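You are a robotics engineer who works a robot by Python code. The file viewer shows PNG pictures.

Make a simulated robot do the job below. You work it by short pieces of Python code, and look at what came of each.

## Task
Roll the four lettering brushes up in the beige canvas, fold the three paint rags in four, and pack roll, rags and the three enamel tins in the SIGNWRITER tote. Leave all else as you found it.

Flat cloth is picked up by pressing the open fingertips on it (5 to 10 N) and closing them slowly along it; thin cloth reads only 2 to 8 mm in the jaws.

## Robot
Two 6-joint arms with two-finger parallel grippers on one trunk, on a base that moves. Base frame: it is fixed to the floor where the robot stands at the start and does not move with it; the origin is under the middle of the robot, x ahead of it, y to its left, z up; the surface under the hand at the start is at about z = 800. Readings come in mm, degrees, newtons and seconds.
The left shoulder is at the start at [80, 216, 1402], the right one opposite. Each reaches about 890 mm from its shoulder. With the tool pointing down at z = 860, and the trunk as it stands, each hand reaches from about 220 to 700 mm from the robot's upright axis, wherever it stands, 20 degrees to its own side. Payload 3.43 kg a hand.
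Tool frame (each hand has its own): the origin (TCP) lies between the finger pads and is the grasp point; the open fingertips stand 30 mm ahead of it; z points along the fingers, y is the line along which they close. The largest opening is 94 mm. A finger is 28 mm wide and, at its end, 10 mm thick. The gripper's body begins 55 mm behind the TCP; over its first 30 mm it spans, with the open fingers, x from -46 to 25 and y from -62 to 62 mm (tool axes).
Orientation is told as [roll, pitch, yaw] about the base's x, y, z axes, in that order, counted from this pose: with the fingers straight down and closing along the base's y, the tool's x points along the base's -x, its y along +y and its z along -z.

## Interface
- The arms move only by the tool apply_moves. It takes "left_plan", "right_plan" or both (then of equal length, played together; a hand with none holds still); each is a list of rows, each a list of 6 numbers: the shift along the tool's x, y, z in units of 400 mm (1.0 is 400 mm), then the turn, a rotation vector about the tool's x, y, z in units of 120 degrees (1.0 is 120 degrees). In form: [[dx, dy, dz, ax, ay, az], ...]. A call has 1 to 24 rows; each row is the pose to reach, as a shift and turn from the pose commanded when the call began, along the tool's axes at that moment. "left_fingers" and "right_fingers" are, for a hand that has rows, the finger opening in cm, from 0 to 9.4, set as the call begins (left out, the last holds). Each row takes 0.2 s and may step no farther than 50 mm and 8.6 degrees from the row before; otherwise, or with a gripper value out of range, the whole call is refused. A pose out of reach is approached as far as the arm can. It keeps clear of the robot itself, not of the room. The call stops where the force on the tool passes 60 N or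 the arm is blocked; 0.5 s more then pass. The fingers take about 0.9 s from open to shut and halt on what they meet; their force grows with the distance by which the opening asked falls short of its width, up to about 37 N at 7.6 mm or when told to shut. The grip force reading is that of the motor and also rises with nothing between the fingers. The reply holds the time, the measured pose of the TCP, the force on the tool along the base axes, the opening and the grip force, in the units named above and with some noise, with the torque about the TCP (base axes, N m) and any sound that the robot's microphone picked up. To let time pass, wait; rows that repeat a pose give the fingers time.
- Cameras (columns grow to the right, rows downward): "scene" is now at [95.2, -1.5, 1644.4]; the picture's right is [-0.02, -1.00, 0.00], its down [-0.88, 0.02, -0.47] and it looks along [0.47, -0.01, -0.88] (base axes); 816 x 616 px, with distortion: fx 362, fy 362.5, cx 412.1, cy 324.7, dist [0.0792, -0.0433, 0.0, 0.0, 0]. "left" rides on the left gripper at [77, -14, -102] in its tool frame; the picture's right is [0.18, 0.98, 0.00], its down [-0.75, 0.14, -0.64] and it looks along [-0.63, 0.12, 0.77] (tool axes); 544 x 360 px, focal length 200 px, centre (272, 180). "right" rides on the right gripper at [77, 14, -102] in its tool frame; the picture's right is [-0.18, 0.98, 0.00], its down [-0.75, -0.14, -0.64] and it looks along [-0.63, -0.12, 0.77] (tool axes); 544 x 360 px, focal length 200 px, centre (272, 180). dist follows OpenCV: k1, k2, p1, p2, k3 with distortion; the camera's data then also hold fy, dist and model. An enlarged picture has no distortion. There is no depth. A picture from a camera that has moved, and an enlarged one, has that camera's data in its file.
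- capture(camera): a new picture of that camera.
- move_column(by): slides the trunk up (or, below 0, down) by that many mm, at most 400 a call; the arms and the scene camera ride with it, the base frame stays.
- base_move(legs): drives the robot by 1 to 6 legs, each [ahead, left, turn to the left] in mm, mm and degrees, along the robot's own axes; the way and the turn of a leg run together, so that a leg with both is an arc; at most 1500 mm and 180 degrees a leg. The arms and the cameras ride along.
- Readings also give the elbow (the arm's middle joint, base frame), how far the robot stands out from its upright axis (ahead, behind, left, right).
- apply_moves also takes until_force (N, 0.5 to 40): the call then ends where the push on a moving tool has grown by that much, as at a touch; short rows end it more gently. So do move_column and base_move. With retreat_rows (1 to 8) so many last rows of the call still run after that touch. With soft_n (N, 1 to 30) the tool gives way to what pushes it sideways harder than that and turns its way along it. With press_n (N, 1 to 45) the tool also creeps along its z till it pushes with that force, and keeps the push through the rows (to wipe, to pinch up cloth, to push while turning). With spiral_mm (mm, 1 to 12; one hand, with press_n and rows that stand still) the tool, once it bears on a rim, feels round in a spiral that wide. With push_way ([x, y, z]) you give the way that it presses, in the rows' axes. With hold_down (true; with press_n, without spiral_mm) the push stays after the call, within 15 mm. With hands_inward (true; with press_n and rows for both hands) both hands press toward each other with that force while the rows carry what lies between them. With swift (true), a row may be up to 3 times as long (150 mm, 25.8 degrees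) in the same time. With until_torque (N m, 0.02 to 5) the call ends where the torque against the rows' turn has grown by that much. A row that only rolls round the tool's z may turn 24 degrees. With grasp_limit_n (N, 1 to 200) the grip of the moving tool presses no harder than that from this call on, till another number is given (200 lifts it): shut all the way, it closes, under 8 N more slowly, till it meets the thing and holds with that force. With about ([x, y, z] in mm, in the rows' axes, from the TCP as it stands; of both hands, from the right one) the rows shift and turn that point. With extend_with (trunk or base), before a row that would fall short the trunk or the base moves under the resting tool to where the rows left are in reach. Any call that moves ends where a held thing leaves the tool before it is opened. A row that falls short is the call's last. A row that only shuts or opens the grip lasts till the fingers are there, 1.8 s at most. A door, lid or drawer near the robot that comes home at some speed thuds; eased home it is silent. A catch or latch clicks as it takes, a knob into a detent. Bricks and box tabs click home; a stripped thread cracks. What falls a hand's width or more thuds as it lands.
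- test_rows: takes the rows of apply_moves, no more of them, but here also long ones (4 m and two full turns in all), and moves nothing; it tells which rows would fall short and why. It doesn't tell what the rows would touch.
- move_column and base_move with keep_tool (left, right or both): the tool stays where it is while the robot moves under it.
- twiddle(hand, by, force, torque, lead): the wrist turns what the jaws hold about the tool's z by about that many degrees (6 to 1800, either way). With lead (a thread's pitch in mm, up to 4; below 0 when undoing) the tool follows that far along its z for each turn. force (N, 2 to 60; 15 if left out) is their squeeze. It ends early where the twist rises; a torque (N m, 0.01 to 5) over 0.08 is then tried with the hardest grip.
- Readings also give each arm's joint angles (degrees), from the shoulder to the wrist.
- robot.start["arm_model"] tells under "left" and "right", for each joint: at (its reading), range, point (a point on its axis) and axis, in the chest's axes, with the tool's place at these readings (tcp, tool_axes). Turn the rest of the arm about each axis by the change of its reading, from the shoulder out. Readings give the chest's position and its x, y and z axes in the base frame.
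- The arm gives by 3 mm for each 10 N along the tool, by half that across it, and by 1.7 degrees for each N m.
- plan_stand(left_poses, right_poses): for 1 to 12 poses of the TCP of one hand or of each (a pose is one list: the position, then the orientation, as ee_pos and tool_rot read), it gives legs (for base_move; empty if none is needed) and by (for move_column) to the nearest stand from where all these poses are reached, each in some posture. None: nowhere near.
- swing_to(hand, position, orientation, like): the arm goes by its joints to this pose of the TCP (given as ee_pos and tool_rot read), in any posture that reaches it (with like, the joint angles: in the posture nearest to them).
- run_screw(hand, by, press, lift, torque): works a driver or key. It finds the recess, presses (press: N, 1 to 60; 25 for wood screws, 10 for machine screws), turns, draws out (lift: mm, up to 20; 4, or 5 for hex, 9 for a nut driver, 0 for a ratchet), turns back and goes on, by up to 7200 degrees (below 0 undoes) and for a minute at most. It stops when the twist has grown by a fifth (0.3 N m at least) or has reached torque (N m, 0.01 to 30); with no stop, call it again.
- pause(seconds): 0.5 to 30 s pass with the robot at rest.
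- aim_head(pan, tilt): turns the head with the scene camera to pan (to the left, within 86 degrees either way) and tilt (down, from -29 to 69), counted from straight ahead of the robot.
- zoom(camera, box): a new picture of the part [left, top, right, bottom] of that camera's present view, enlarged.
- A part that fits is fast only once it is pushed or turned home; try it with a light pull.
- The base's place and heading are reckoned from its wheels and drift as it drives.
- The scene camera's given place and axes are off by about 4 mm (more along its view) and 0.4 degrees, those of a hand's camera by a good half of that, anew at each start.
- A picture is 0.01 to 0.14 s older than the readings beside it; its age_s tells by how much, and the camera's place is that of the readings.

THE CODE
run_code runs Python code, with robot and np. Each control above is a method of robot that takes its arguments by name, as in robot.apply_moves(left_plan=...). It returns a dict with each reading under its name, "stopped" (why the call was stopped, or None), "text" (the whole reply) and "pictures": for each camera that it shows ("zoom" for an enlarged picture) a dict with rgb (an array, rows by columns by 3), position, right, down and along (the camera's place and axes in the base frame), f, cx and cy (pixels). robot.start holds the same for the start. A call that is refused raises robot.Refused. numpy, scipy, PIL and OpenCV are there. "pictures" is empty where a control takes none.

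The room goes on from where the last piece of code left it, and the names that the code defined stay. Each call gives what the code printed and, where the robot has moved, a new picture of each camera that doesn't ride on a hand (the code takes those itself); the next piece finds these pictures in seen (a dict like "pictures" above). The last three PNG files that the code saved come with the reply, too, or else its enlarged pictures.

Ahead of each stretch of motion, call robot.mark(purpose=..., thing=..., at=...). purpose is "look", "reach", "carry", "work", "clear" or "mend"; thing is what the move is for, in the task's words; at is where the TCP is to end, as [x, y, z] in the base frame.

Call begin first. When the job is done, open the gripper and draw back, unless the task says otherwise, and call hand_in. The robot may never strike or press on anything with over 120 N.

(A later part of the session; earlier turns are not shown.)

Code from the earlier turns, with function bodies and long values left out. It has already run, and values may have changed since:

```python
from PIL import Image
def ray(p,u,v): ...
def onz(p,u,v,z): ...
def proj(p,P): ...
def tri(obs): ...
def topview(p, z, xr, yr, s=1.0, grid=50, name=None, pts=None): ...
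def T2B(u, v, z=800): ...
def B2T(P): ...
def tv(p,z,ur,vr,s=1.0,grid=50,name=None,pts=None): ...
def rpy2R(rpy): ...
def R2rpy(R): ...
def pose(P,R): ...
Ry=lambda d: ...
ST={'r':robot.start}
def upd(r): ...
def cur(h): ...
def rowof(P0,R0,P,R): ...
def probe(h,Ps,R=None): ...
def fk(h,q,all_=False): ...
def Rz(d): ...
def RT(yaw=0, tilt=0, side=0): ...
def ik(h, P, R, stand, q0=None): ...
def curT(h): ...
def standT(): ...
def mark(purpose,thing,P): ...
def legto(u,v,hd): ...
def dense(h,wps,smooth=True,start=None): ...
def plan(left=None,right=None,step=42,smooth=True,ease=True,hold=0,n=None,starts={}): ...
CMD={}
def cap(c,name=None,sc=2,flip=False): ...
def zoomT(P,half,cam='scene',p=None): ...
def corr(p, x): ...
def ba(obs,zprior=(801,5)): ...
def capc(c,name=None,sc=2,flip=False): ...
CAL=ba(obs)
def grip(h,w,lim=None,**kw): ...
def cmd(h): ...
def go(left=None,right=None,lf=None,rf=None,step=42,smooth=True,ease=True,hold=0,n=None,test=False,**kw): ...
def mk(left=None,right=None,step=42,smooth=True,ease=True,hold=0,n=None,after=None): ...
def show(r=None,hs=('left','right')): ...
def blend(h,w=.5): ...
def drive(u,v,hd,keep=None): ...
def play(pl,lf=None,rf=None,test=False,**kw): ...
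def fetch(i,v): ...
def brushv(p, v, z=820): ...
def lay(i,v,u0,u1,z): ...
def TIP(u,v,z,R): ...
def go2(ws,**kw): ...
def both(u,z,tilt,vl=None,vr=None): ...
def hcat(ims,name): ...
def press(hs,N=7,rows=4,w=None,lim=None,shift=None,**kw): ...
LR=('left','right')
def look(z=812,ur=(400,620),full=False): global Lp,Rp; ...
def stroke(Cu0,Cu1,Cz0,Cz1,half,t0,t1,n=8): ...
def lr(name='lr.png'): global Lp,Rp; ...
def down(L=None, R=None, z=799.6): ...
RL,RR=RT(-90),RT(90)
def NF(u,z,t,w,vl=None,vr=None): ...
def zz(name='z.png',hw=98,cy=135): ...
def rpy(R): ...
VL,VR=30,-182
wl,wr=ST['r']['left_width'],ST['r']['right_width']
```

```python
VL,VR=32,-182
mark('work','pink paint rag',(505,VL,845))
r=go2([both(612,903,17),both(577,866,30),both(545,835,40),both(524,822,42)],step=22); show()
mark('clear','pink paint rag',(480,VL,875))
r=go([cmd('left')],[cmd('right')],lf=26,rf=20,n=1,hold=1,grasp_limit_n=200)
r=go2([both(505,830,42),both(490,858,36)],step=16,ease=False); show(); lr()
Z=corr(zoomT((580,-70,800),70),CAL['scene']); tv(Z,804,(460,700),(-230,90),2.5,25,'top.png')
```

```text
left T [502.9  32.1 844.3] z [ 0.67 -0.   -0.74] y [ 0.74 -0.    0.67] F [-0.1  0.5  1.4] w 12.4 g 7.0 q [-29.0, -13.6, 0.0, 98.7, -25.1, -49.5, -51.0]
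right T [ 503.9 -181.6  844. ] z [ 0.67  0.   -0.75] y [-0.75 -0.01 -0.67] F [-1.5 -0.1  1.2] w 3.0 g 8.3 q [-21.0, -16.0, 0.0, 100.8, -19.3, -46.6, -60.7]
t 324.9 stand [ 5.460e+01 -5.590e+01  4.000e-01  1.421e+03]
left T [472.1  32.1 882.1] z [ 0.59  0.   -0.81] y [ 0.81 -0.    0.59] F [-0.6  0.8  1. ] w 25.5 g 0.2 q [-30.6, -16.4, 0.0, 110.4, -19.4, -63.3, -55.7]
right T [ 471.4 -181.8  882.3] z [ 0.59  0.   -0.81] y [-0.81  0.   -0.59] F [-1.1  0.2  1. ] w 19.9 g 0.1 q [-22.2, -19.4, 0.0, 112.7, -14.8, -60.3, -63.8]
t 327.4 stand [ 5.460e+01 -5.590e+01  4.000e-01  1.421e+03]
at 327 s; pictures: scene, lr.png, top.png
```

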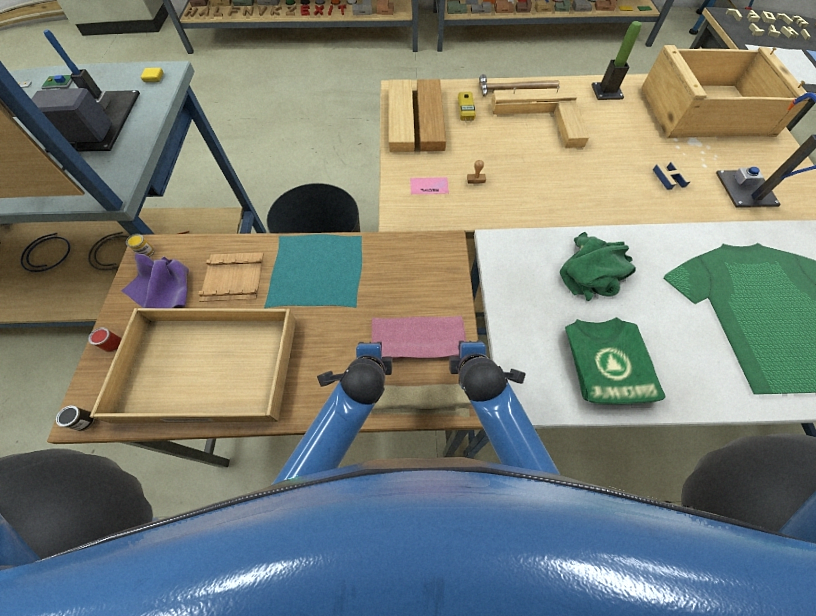

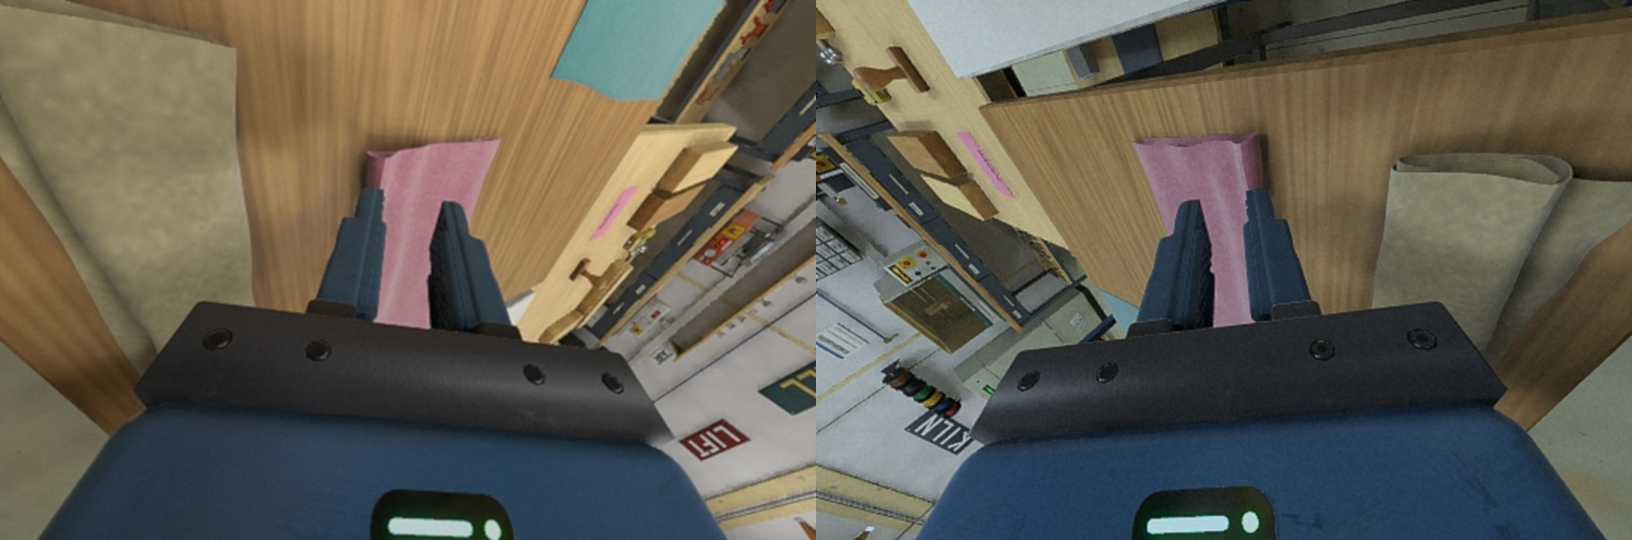

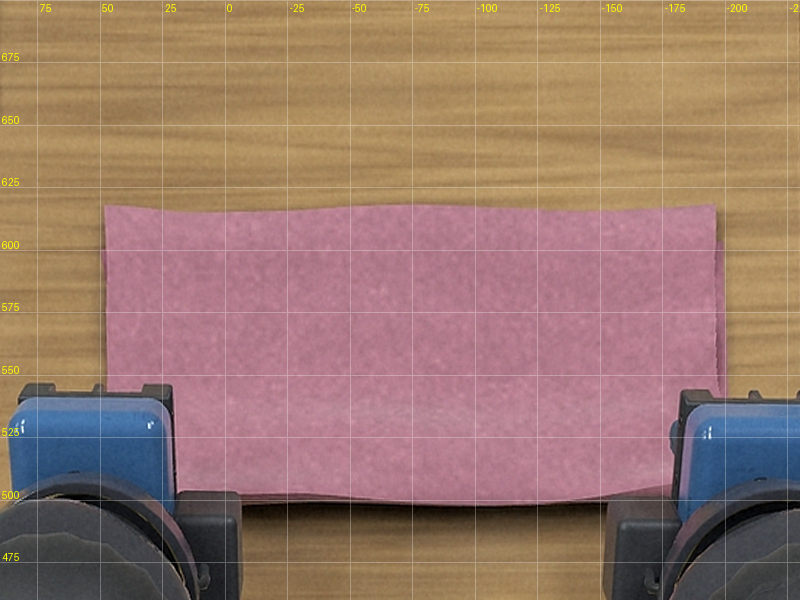

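```python
R0=RT(0)
mark('reach','pink paint rag',(557,-75,850))
Lw=[TIP(500,80,872,RT(-90,18)),TIP(520,130,875,RT(-90,0))]
Rw=[TIP(525,-130,862,RT(45,15)),TIP(557,-75,826,R0)]
go(Lw,Rw,test=True)
r=go(Lw,Rw,lf=50,rf=50); show()
Rp=capc('right','r.png')
tv(Rp,804,(470,660),(-220,70),3.5,25,'top.png')
```

```text
test 13 every row is in reach
left T [520.5 130.3 905.3] z [ 0. -0. -1.] y [1. 0. 0.] F [0.4 1.5 0.8] w 49.5 g 0.1 q [-4.5, 5.4, 0.0, 99.6, 0.1, -105.1, -85.5]
right T [557.6 -75.3 856.3] z [ 0. -0. -1.] y [0. 1. 0.] F [-1.  -0.9  0.2] w 49.9 g 0.0 q [-24.8, 17.8, 0.0, 74.2, -0.1, -91.8, 25.1]
t 330.5 stand [ 5.460e+01 -5.590e+01  4.000e-01  1.421e+03]
at 330 s; pictures: scene, r.png, top.png
```

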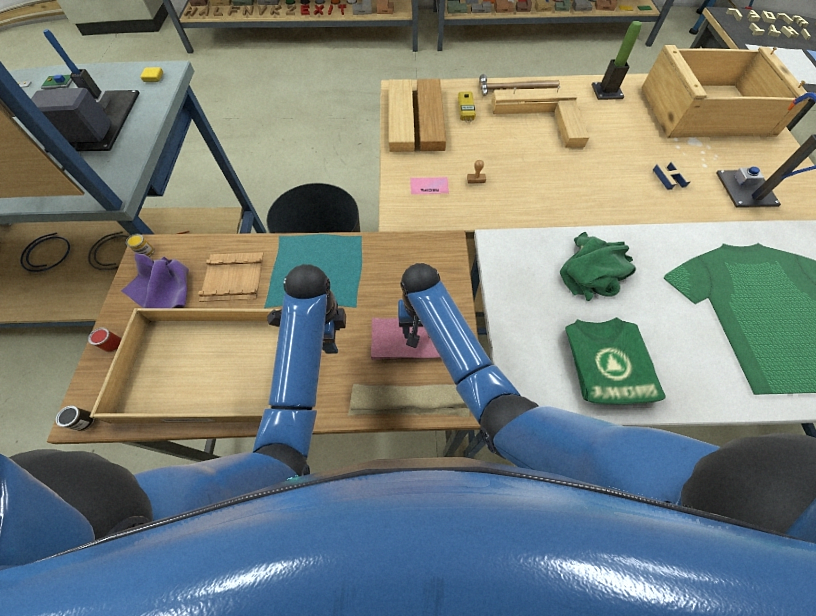

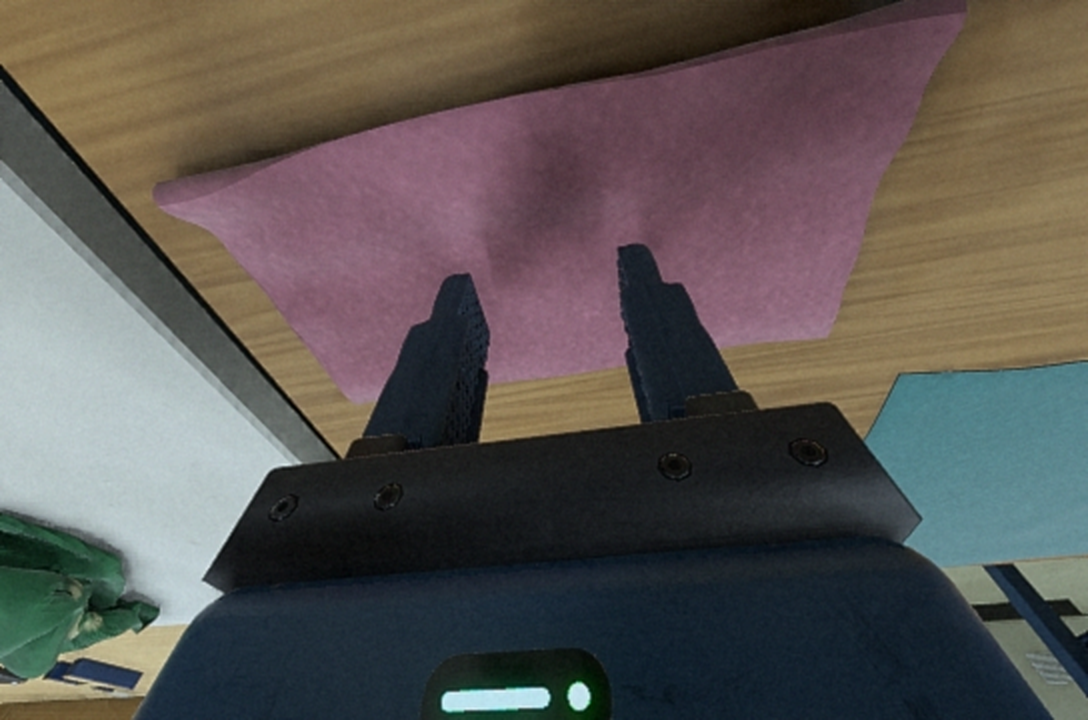

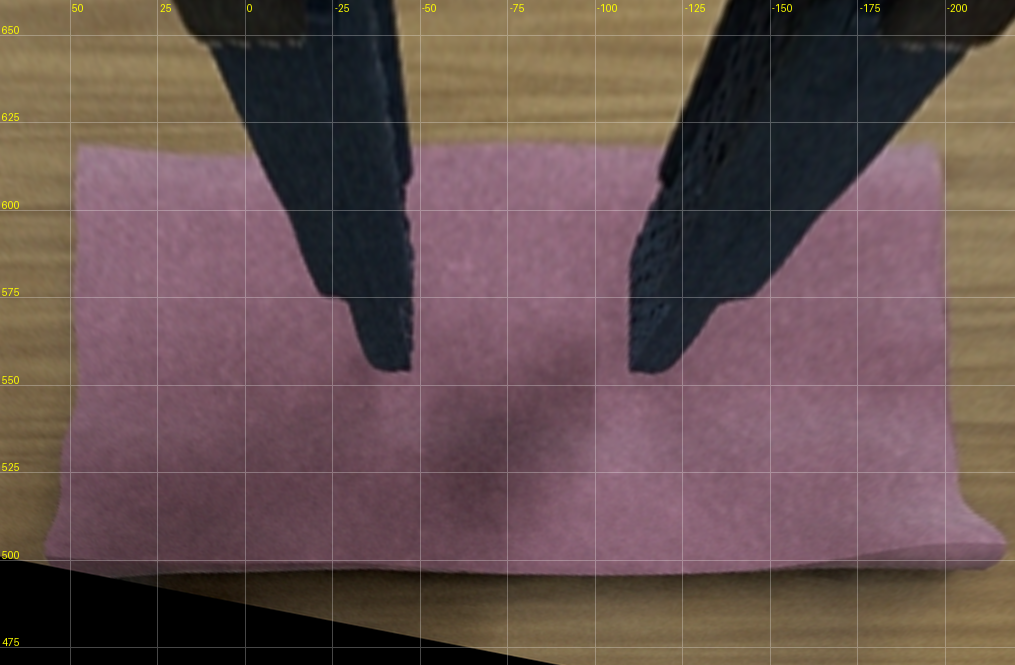

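```python
mark('reach','pink paint rag',(555,-75,832))
r=go(None,[TIP(555,-75,810,R0),TIP(555,-75,806,R0),TIP(555,-75,800.6,R0)],step=7,ease=False,smooth=False); show(hs=['right'])
r=grip('right',0,7); CMD['right']=None; show(hs=['right'])
lr()
Z=zoomT((555,-75,810),55); Image.fromarray(Z['rgb']).save('z.png')
```

```text
right T [555.2 -75.3 832. ] z [ 0.01  0.   -1.  ] y [-0.  1.  0.] F [-1.6 -0.9  3.2] w 49.9 g 0.0 q [-24.9, 18.0, 0.0, 69.5, -0.1, -87.2, 25.1]
t 331.6 stand [ 5.4600e+01 -5.5900e+01  4.0000e-01  1.4211e+03]
right T [555.2 -74.8 832. ] z [ 0.01  0.   -1.  ] y [0. 1. 0.] F [ 0.1 -1.5  2.9] w 2.2 g 36.1 q [-24.9, 17.9, 0.0, 69.7, 0.0, -87.2, 25.2]
t 335.6 stand [ 5.460e+01 -5.590e+01  4.000e-01  1.421e+03]
at 336 s; pictures: scene, lr.png, z.png
```

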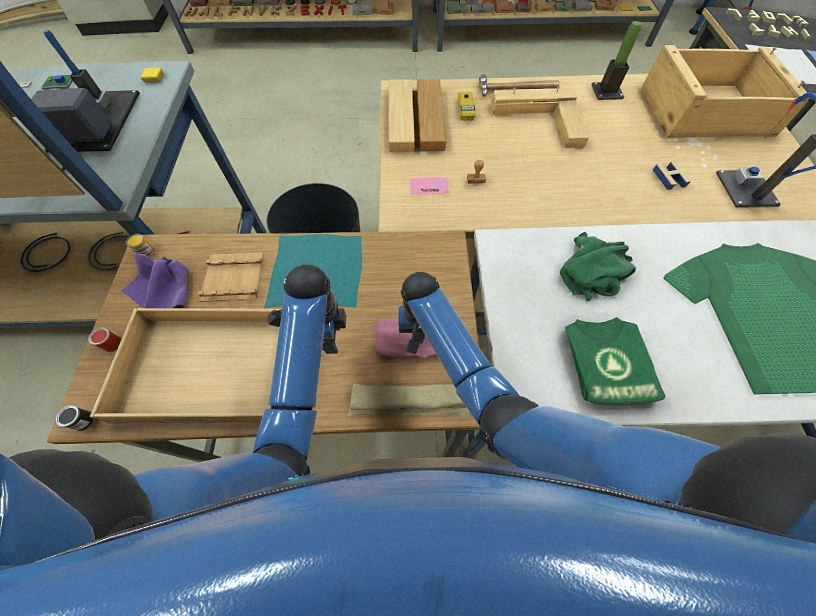

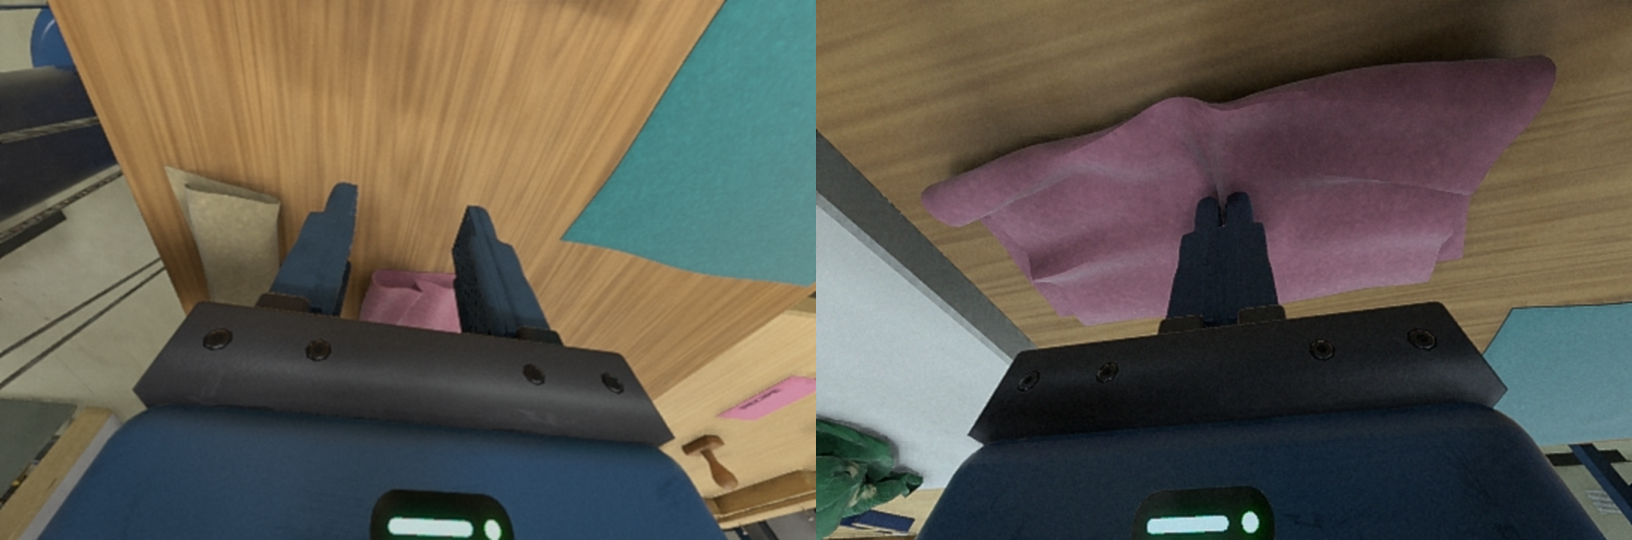

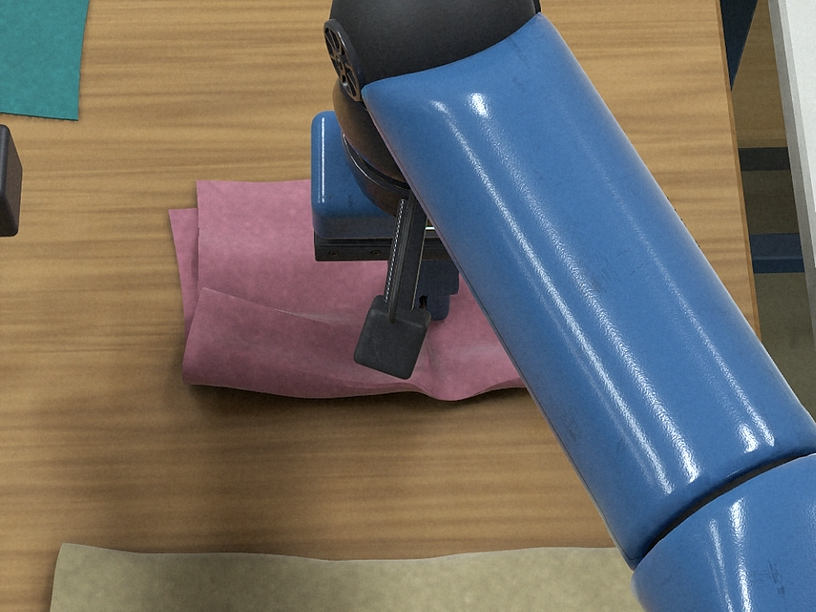

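```python
tv(Rp,804,(470,660),(-220,70),3.5,25,'top.png')
z=robot.zoom(camera='right',box=[215,85,325,158])['pictures']['zoom']; Image.fromarray(z['rgb']).resize((1088,720),Image.LANCZOS).save('z.png')
z=robot.zoom(camera='left',box=[225,160,325,226])['pictures']['zoom']; Image.fromarray(z['rgb']).resize((1088,720),Image.LANCZOS).save('z2.png')
```

```text
at 336 s; pictures: top.png, z.png, z2.png
```

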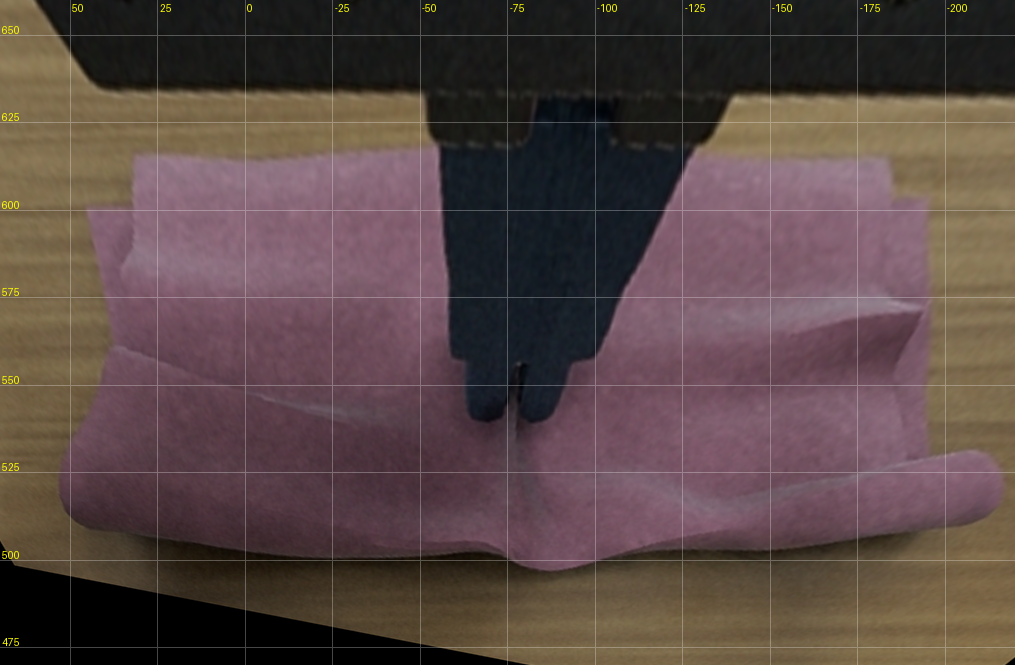

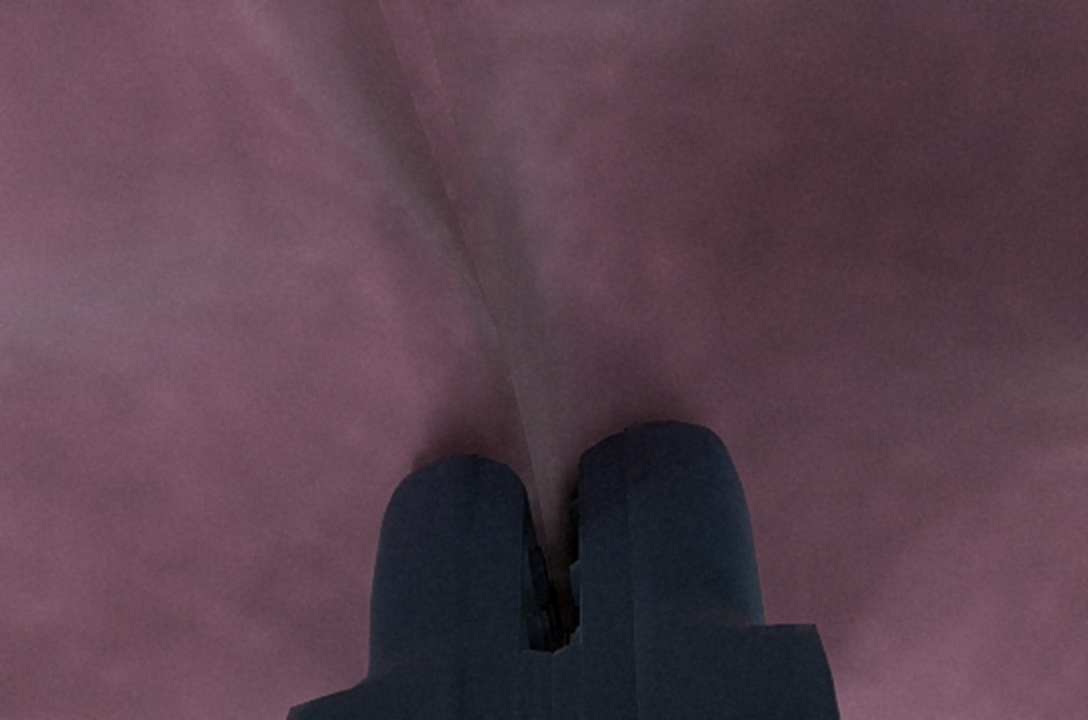

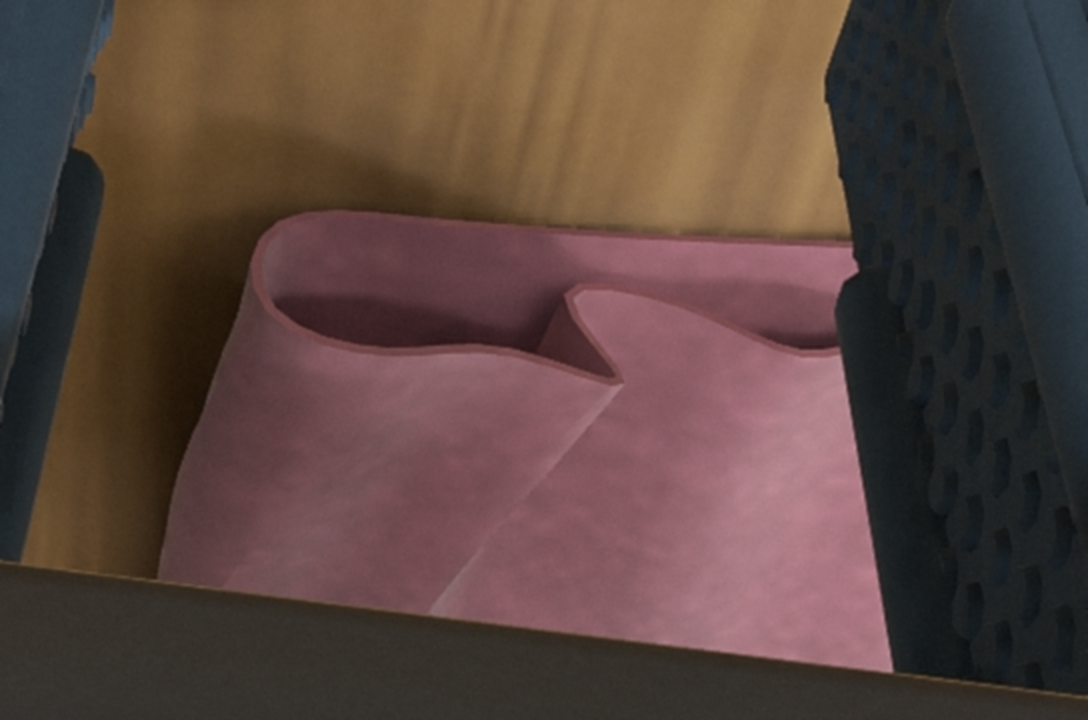

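```python
mark('mend','pink paint rag',(555,-75,845))
r=grip('right',42,200); CMD['right']=None
r=go(None,[TIP(555,-75,822,R0)],n=2,ease=False)
r=grip('right',90); show(hs=['right'])
lr()
tv(Rp,804,(470,660),(-220,70),3.5,25,'top.png')
Z=zoomT((555,-75,810),55); Image.fromarray(Z['rgb']).save('z.png')
```

```text
right T [554.1 -75.  850.2] z [-0.   -0.01 -1.  ] y [ 0.    1.   -0.01] F [-0.5 -1.1 -0.7] w 89.8 g 0.1 q [-25.1, 17.6, 0.0, 73.4, -0.3, -91.1, 25.3]
t 339.0 stand [ 5.460e+01 -5.590e+01  4.000e-01  1.421e+03]
at 339 s; pictures: scene, lr.png, top.png, z.png
```

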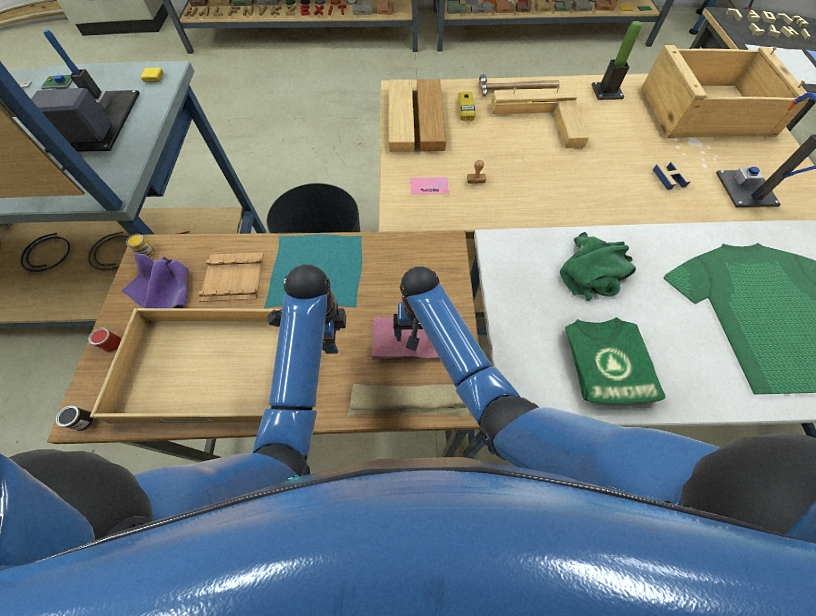

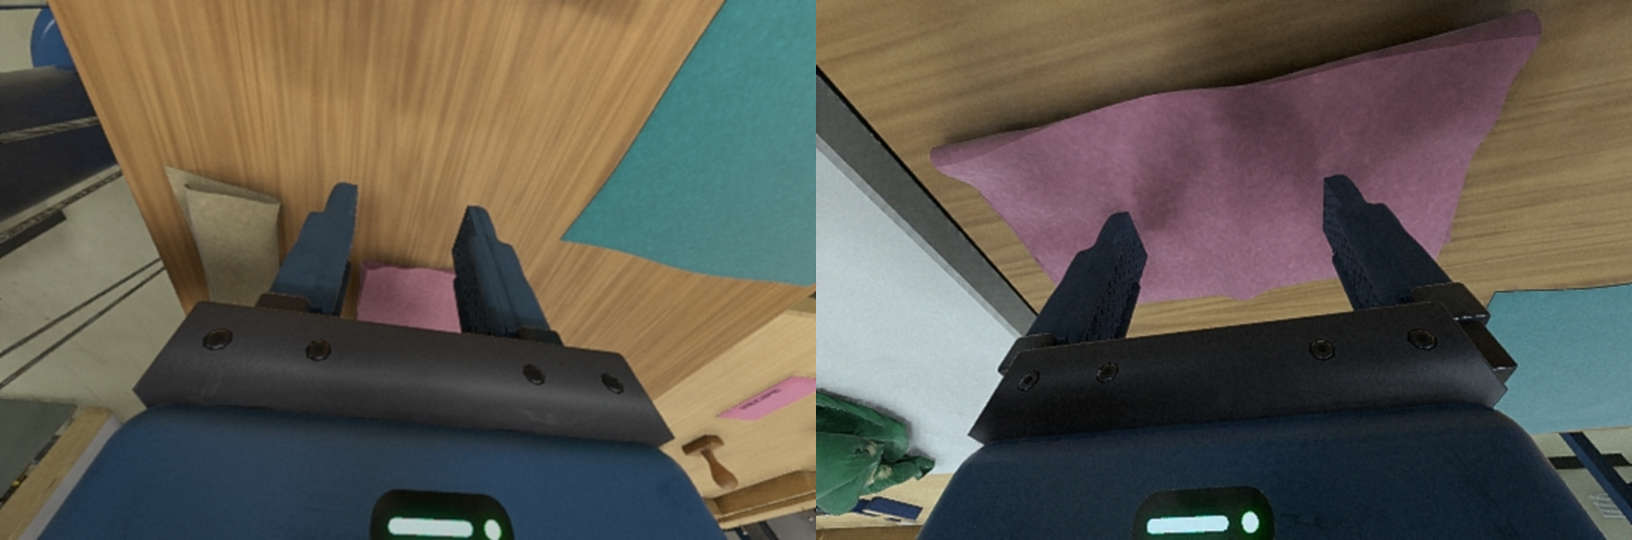

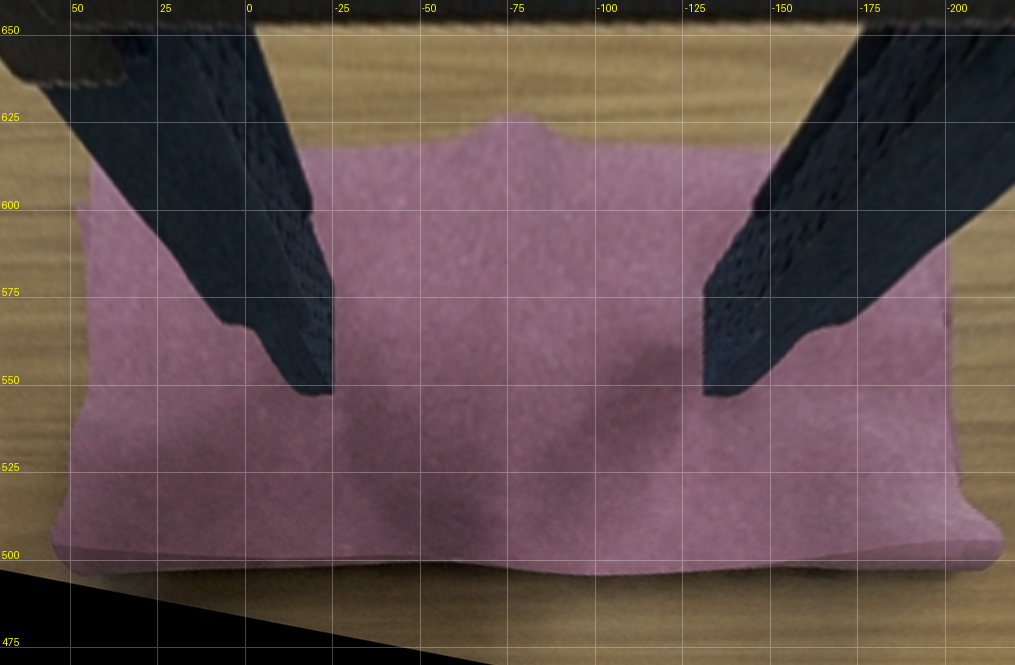

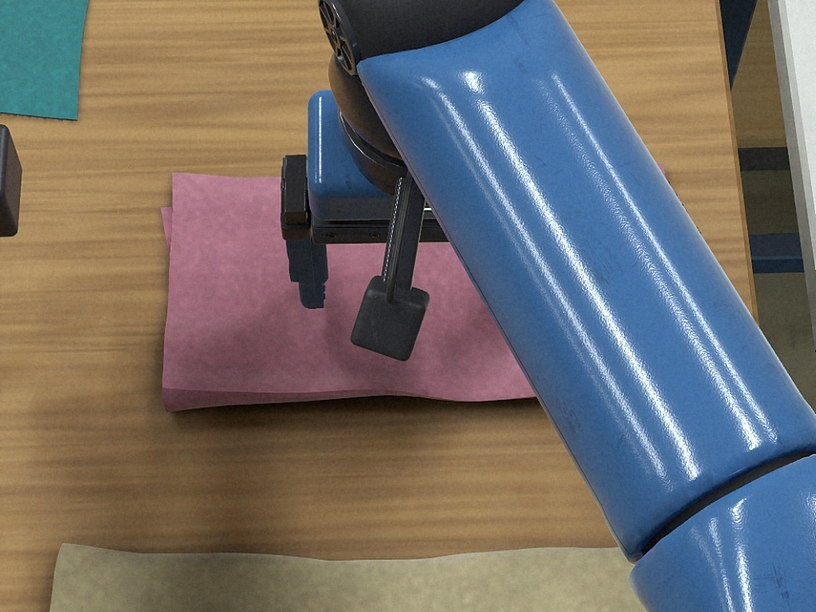

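```python
mark('reach','pink paint rag',(551,-76,831))
r=go(None,[TIP(551,-76,808,R0),TIP(551,-76,803,R0),TIP(551,-76,798.5,R0)],step=6,ease=False,smooth=False); show(hs=['right'])
r=grip('right',45,7); show(hs=['right'])
lr()
tv(Rp,804,(470,660),(-220,70),3.5,25,'top.png')
Z=zoomT((555,-75,810),55); Image.fromarray(Z['rgb']).save('z.png')
```

```text
right T [551.8 -75.9 831.8] z [ 0.  0. -1.] y [0. 1. 0.] F [-1.9  0.1 10.4] w 89.8 g 0.0 q [-25.0, 17.6, 0.0, 70.0, 0.0, -87.4, 25.2]
t 340.2 stand [ 5.4500e+01 -5.5900e+01  4.0000e-01  1.4212e+03]
right T [552.5 -75.7 831.9] z [ 0.01  0.   -1.  ] y [-0.  1.  0.] F [ 0.4 -0.8  8.8] w 44.4 g 1.2 q [-25.0, 17.4, 0.0, 70.4, -0.1, -87.3, 25.2]
t 344.4 stand [ 5.460e+01 -5.590e+01  4.000e-01  1.421e+03]
at 344 s; pictures: scene, lr.png, top.png, z.png
```

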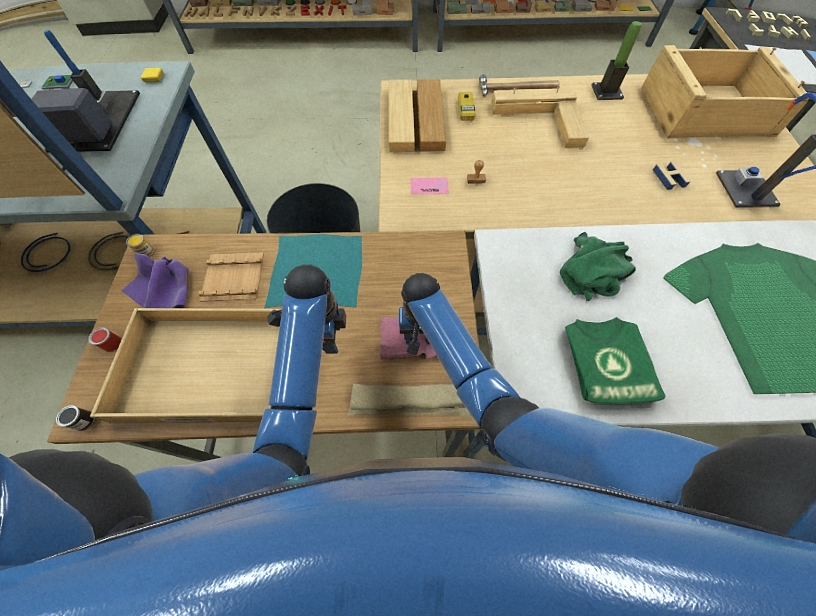

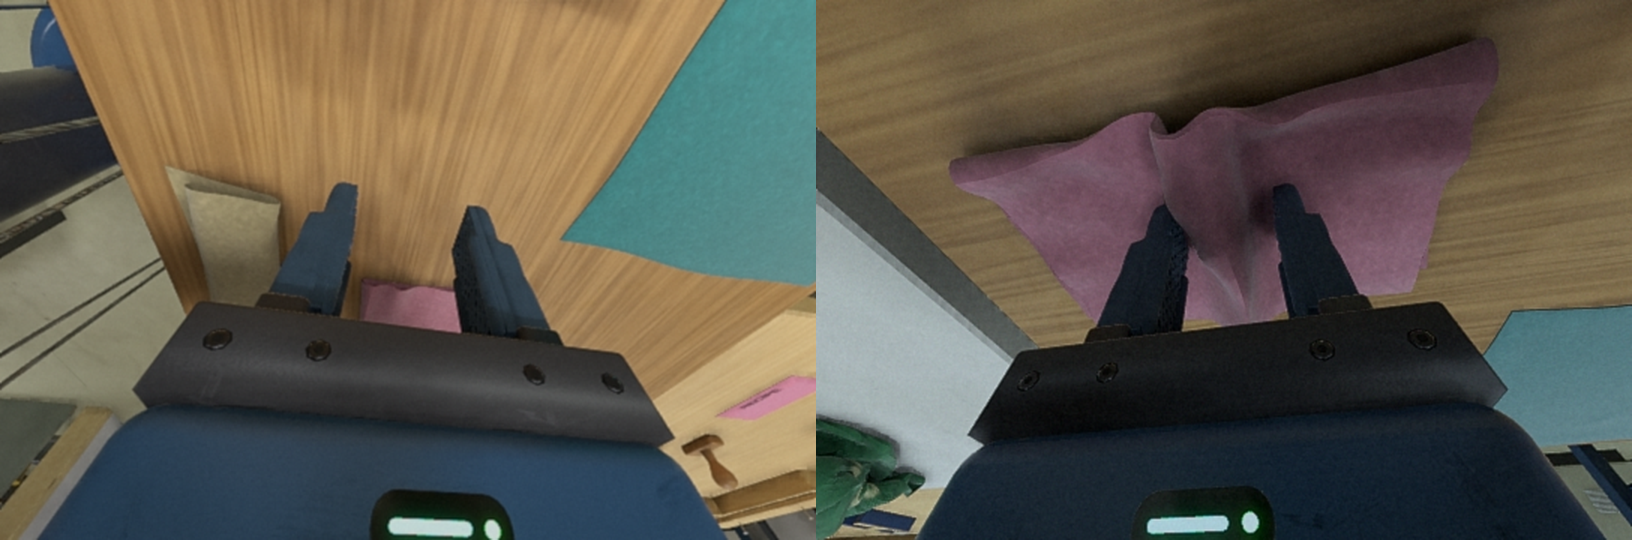

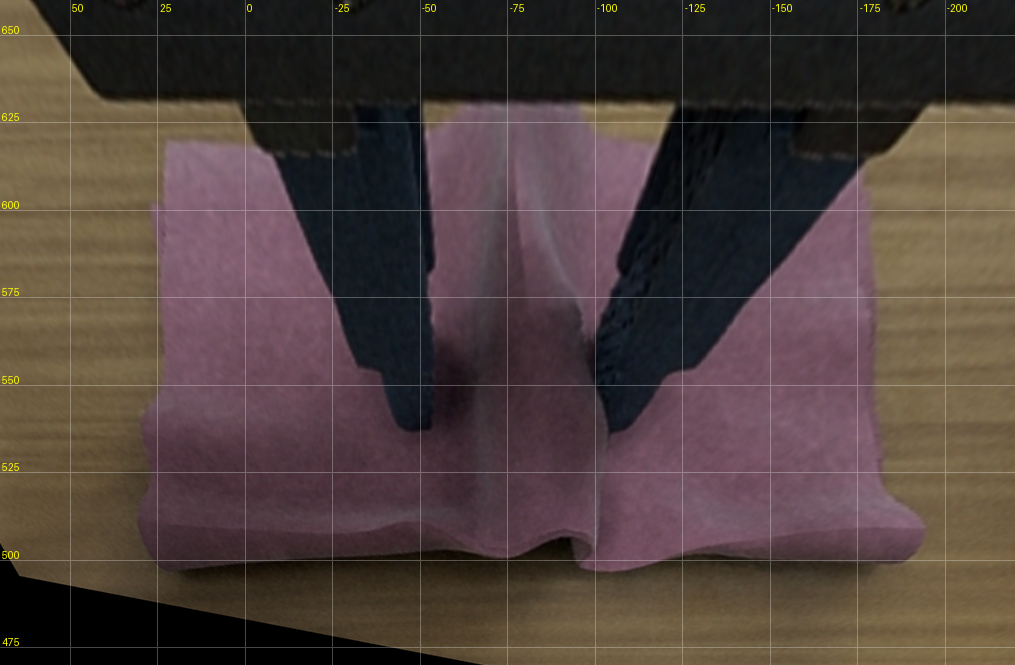

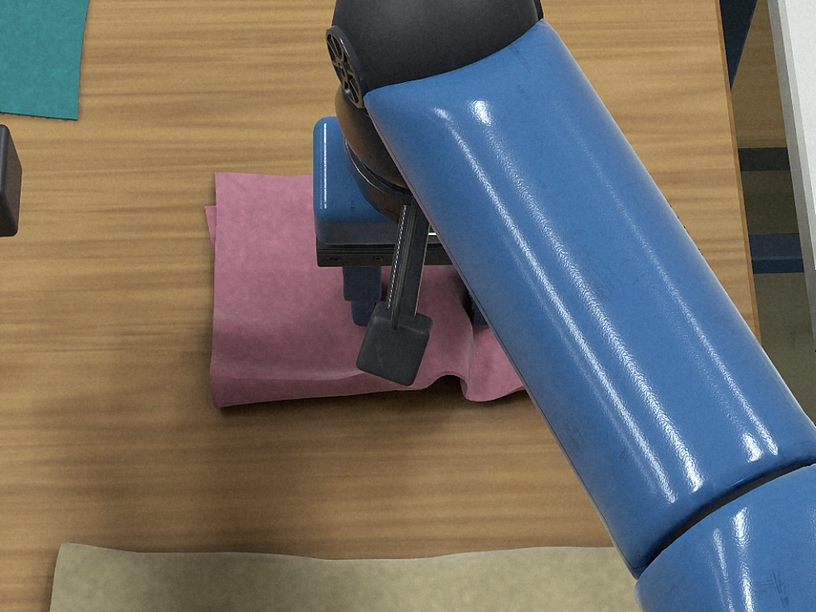

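```python
r=grip('right',0,7); CMD['right']=None; show(hs=['right'])
lr()
tv(Rp,804,(470,660),(-220,70),3.5,25,'top.png')
Z=zoomT((555,-75,810),55); Image.fromarray(Z['rgb']).save('z.png')
```

```text
right T [552.7 -74.7 831.9] z [ 0.  0. -1.] y [-0.01  1.    0.  ] F [-1.4 -1.   9. ] w 14.8 g 4.4 q [-25.0, 17.7, 0.0, 69.8, 0.0, -87.4, 24.9]
t 347.3 stand [ 5.450e+01 -5.590e+01  4.000e-01  1.421e+03]
at 347 s; pictures: scene, lr.png, top.png, z.png
```

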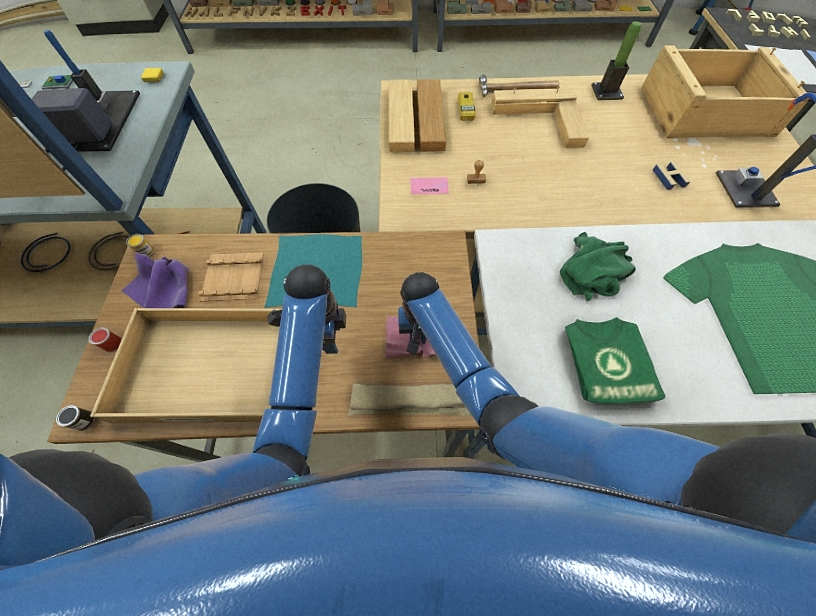

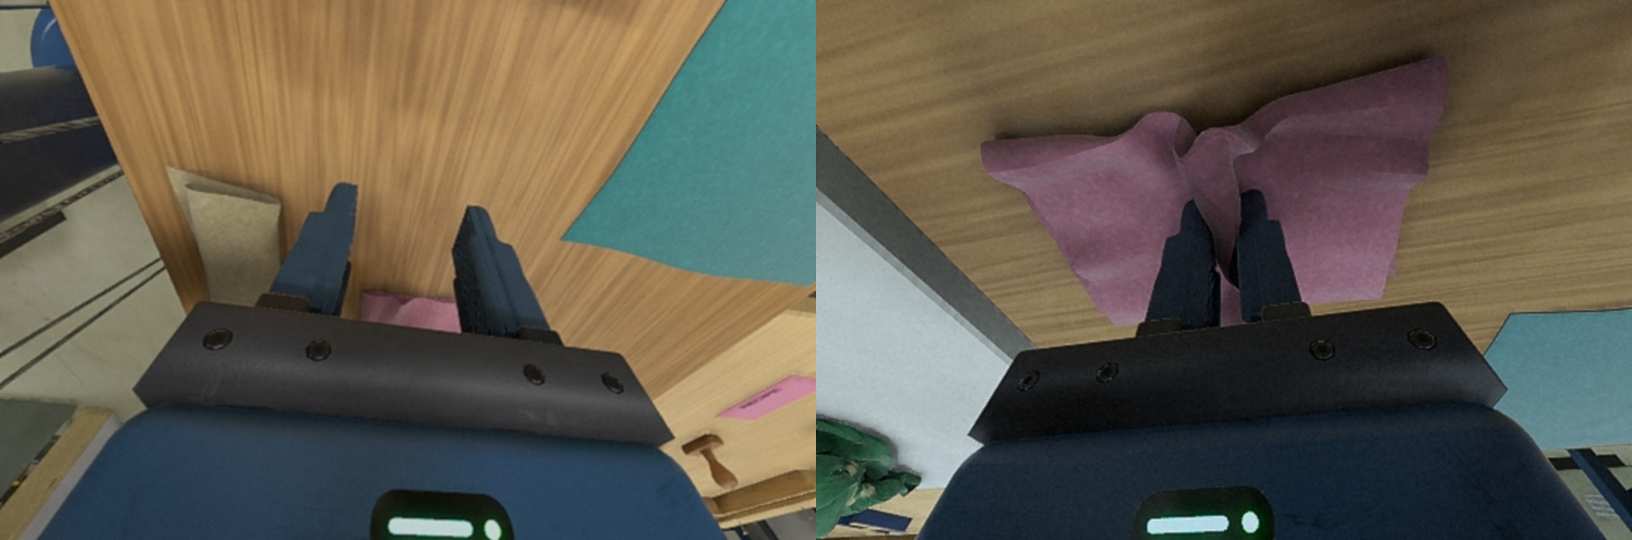

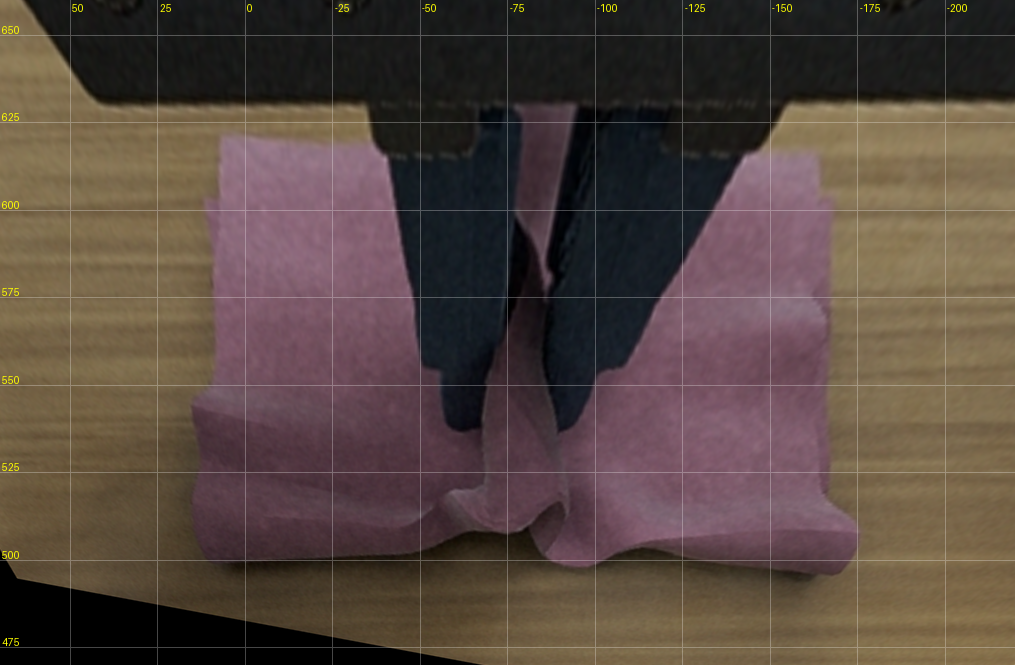

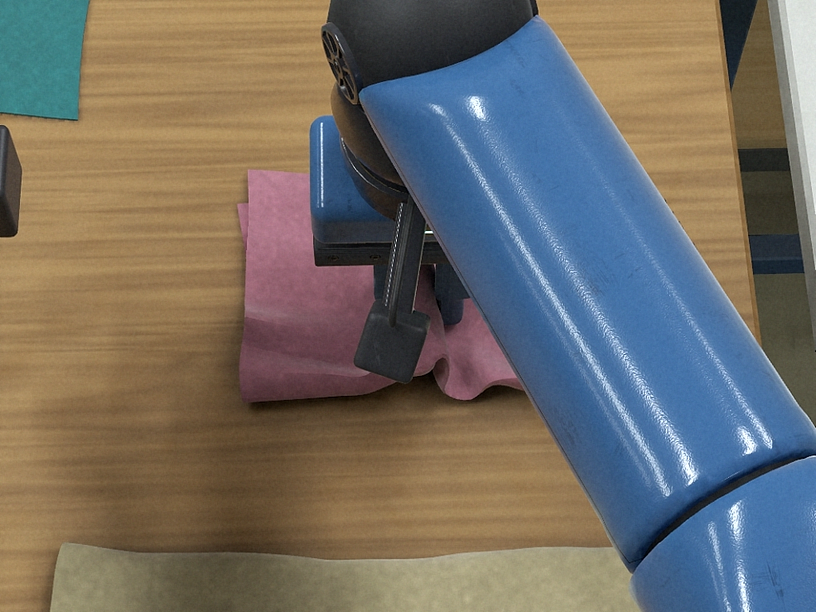

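```python
mark('work','pink paint rag',(750,-155,945))
Rw=[TIP(553,-75,860,R0),TIP(570,-85,912,RT(12)),TIP(660,-125,925,RT(55,6)),TIP(755,-155,915,RT(90,16))]
go(None,Rw,test=True)
r=go(None,Rw,step=32); show(hs=['right'])
lr()
Z=zoomT((755,-155,870),45); Image.fromarray(Z['rgb']).save('z.png')
```

```text
test 14 every row is in reach
STOPPED stopped in row 8 (right hand): the held thing left the tool; the commanded pose is now the measured one
right T [ 603.7 -104.2  946.7] z [ 0.04 -0.01 -1.  ] y [-0.51  0.86 -0.03] F [ 0.3 -0.7  0.7] w 0.0 g 0.1 q [-20.1, 22.8, 0.0, 82.9, -1.5, -103.9, -10.5]
t 349.2 stand [ 5.460e+01 -5.590e+01  4.000e-01  1.421e+03]
['stopped in row 8 (right hand): the held thing left the tool; the commanded pose is now the measured one']
at 349 s; pictures: scene, lr.png, z.png
```

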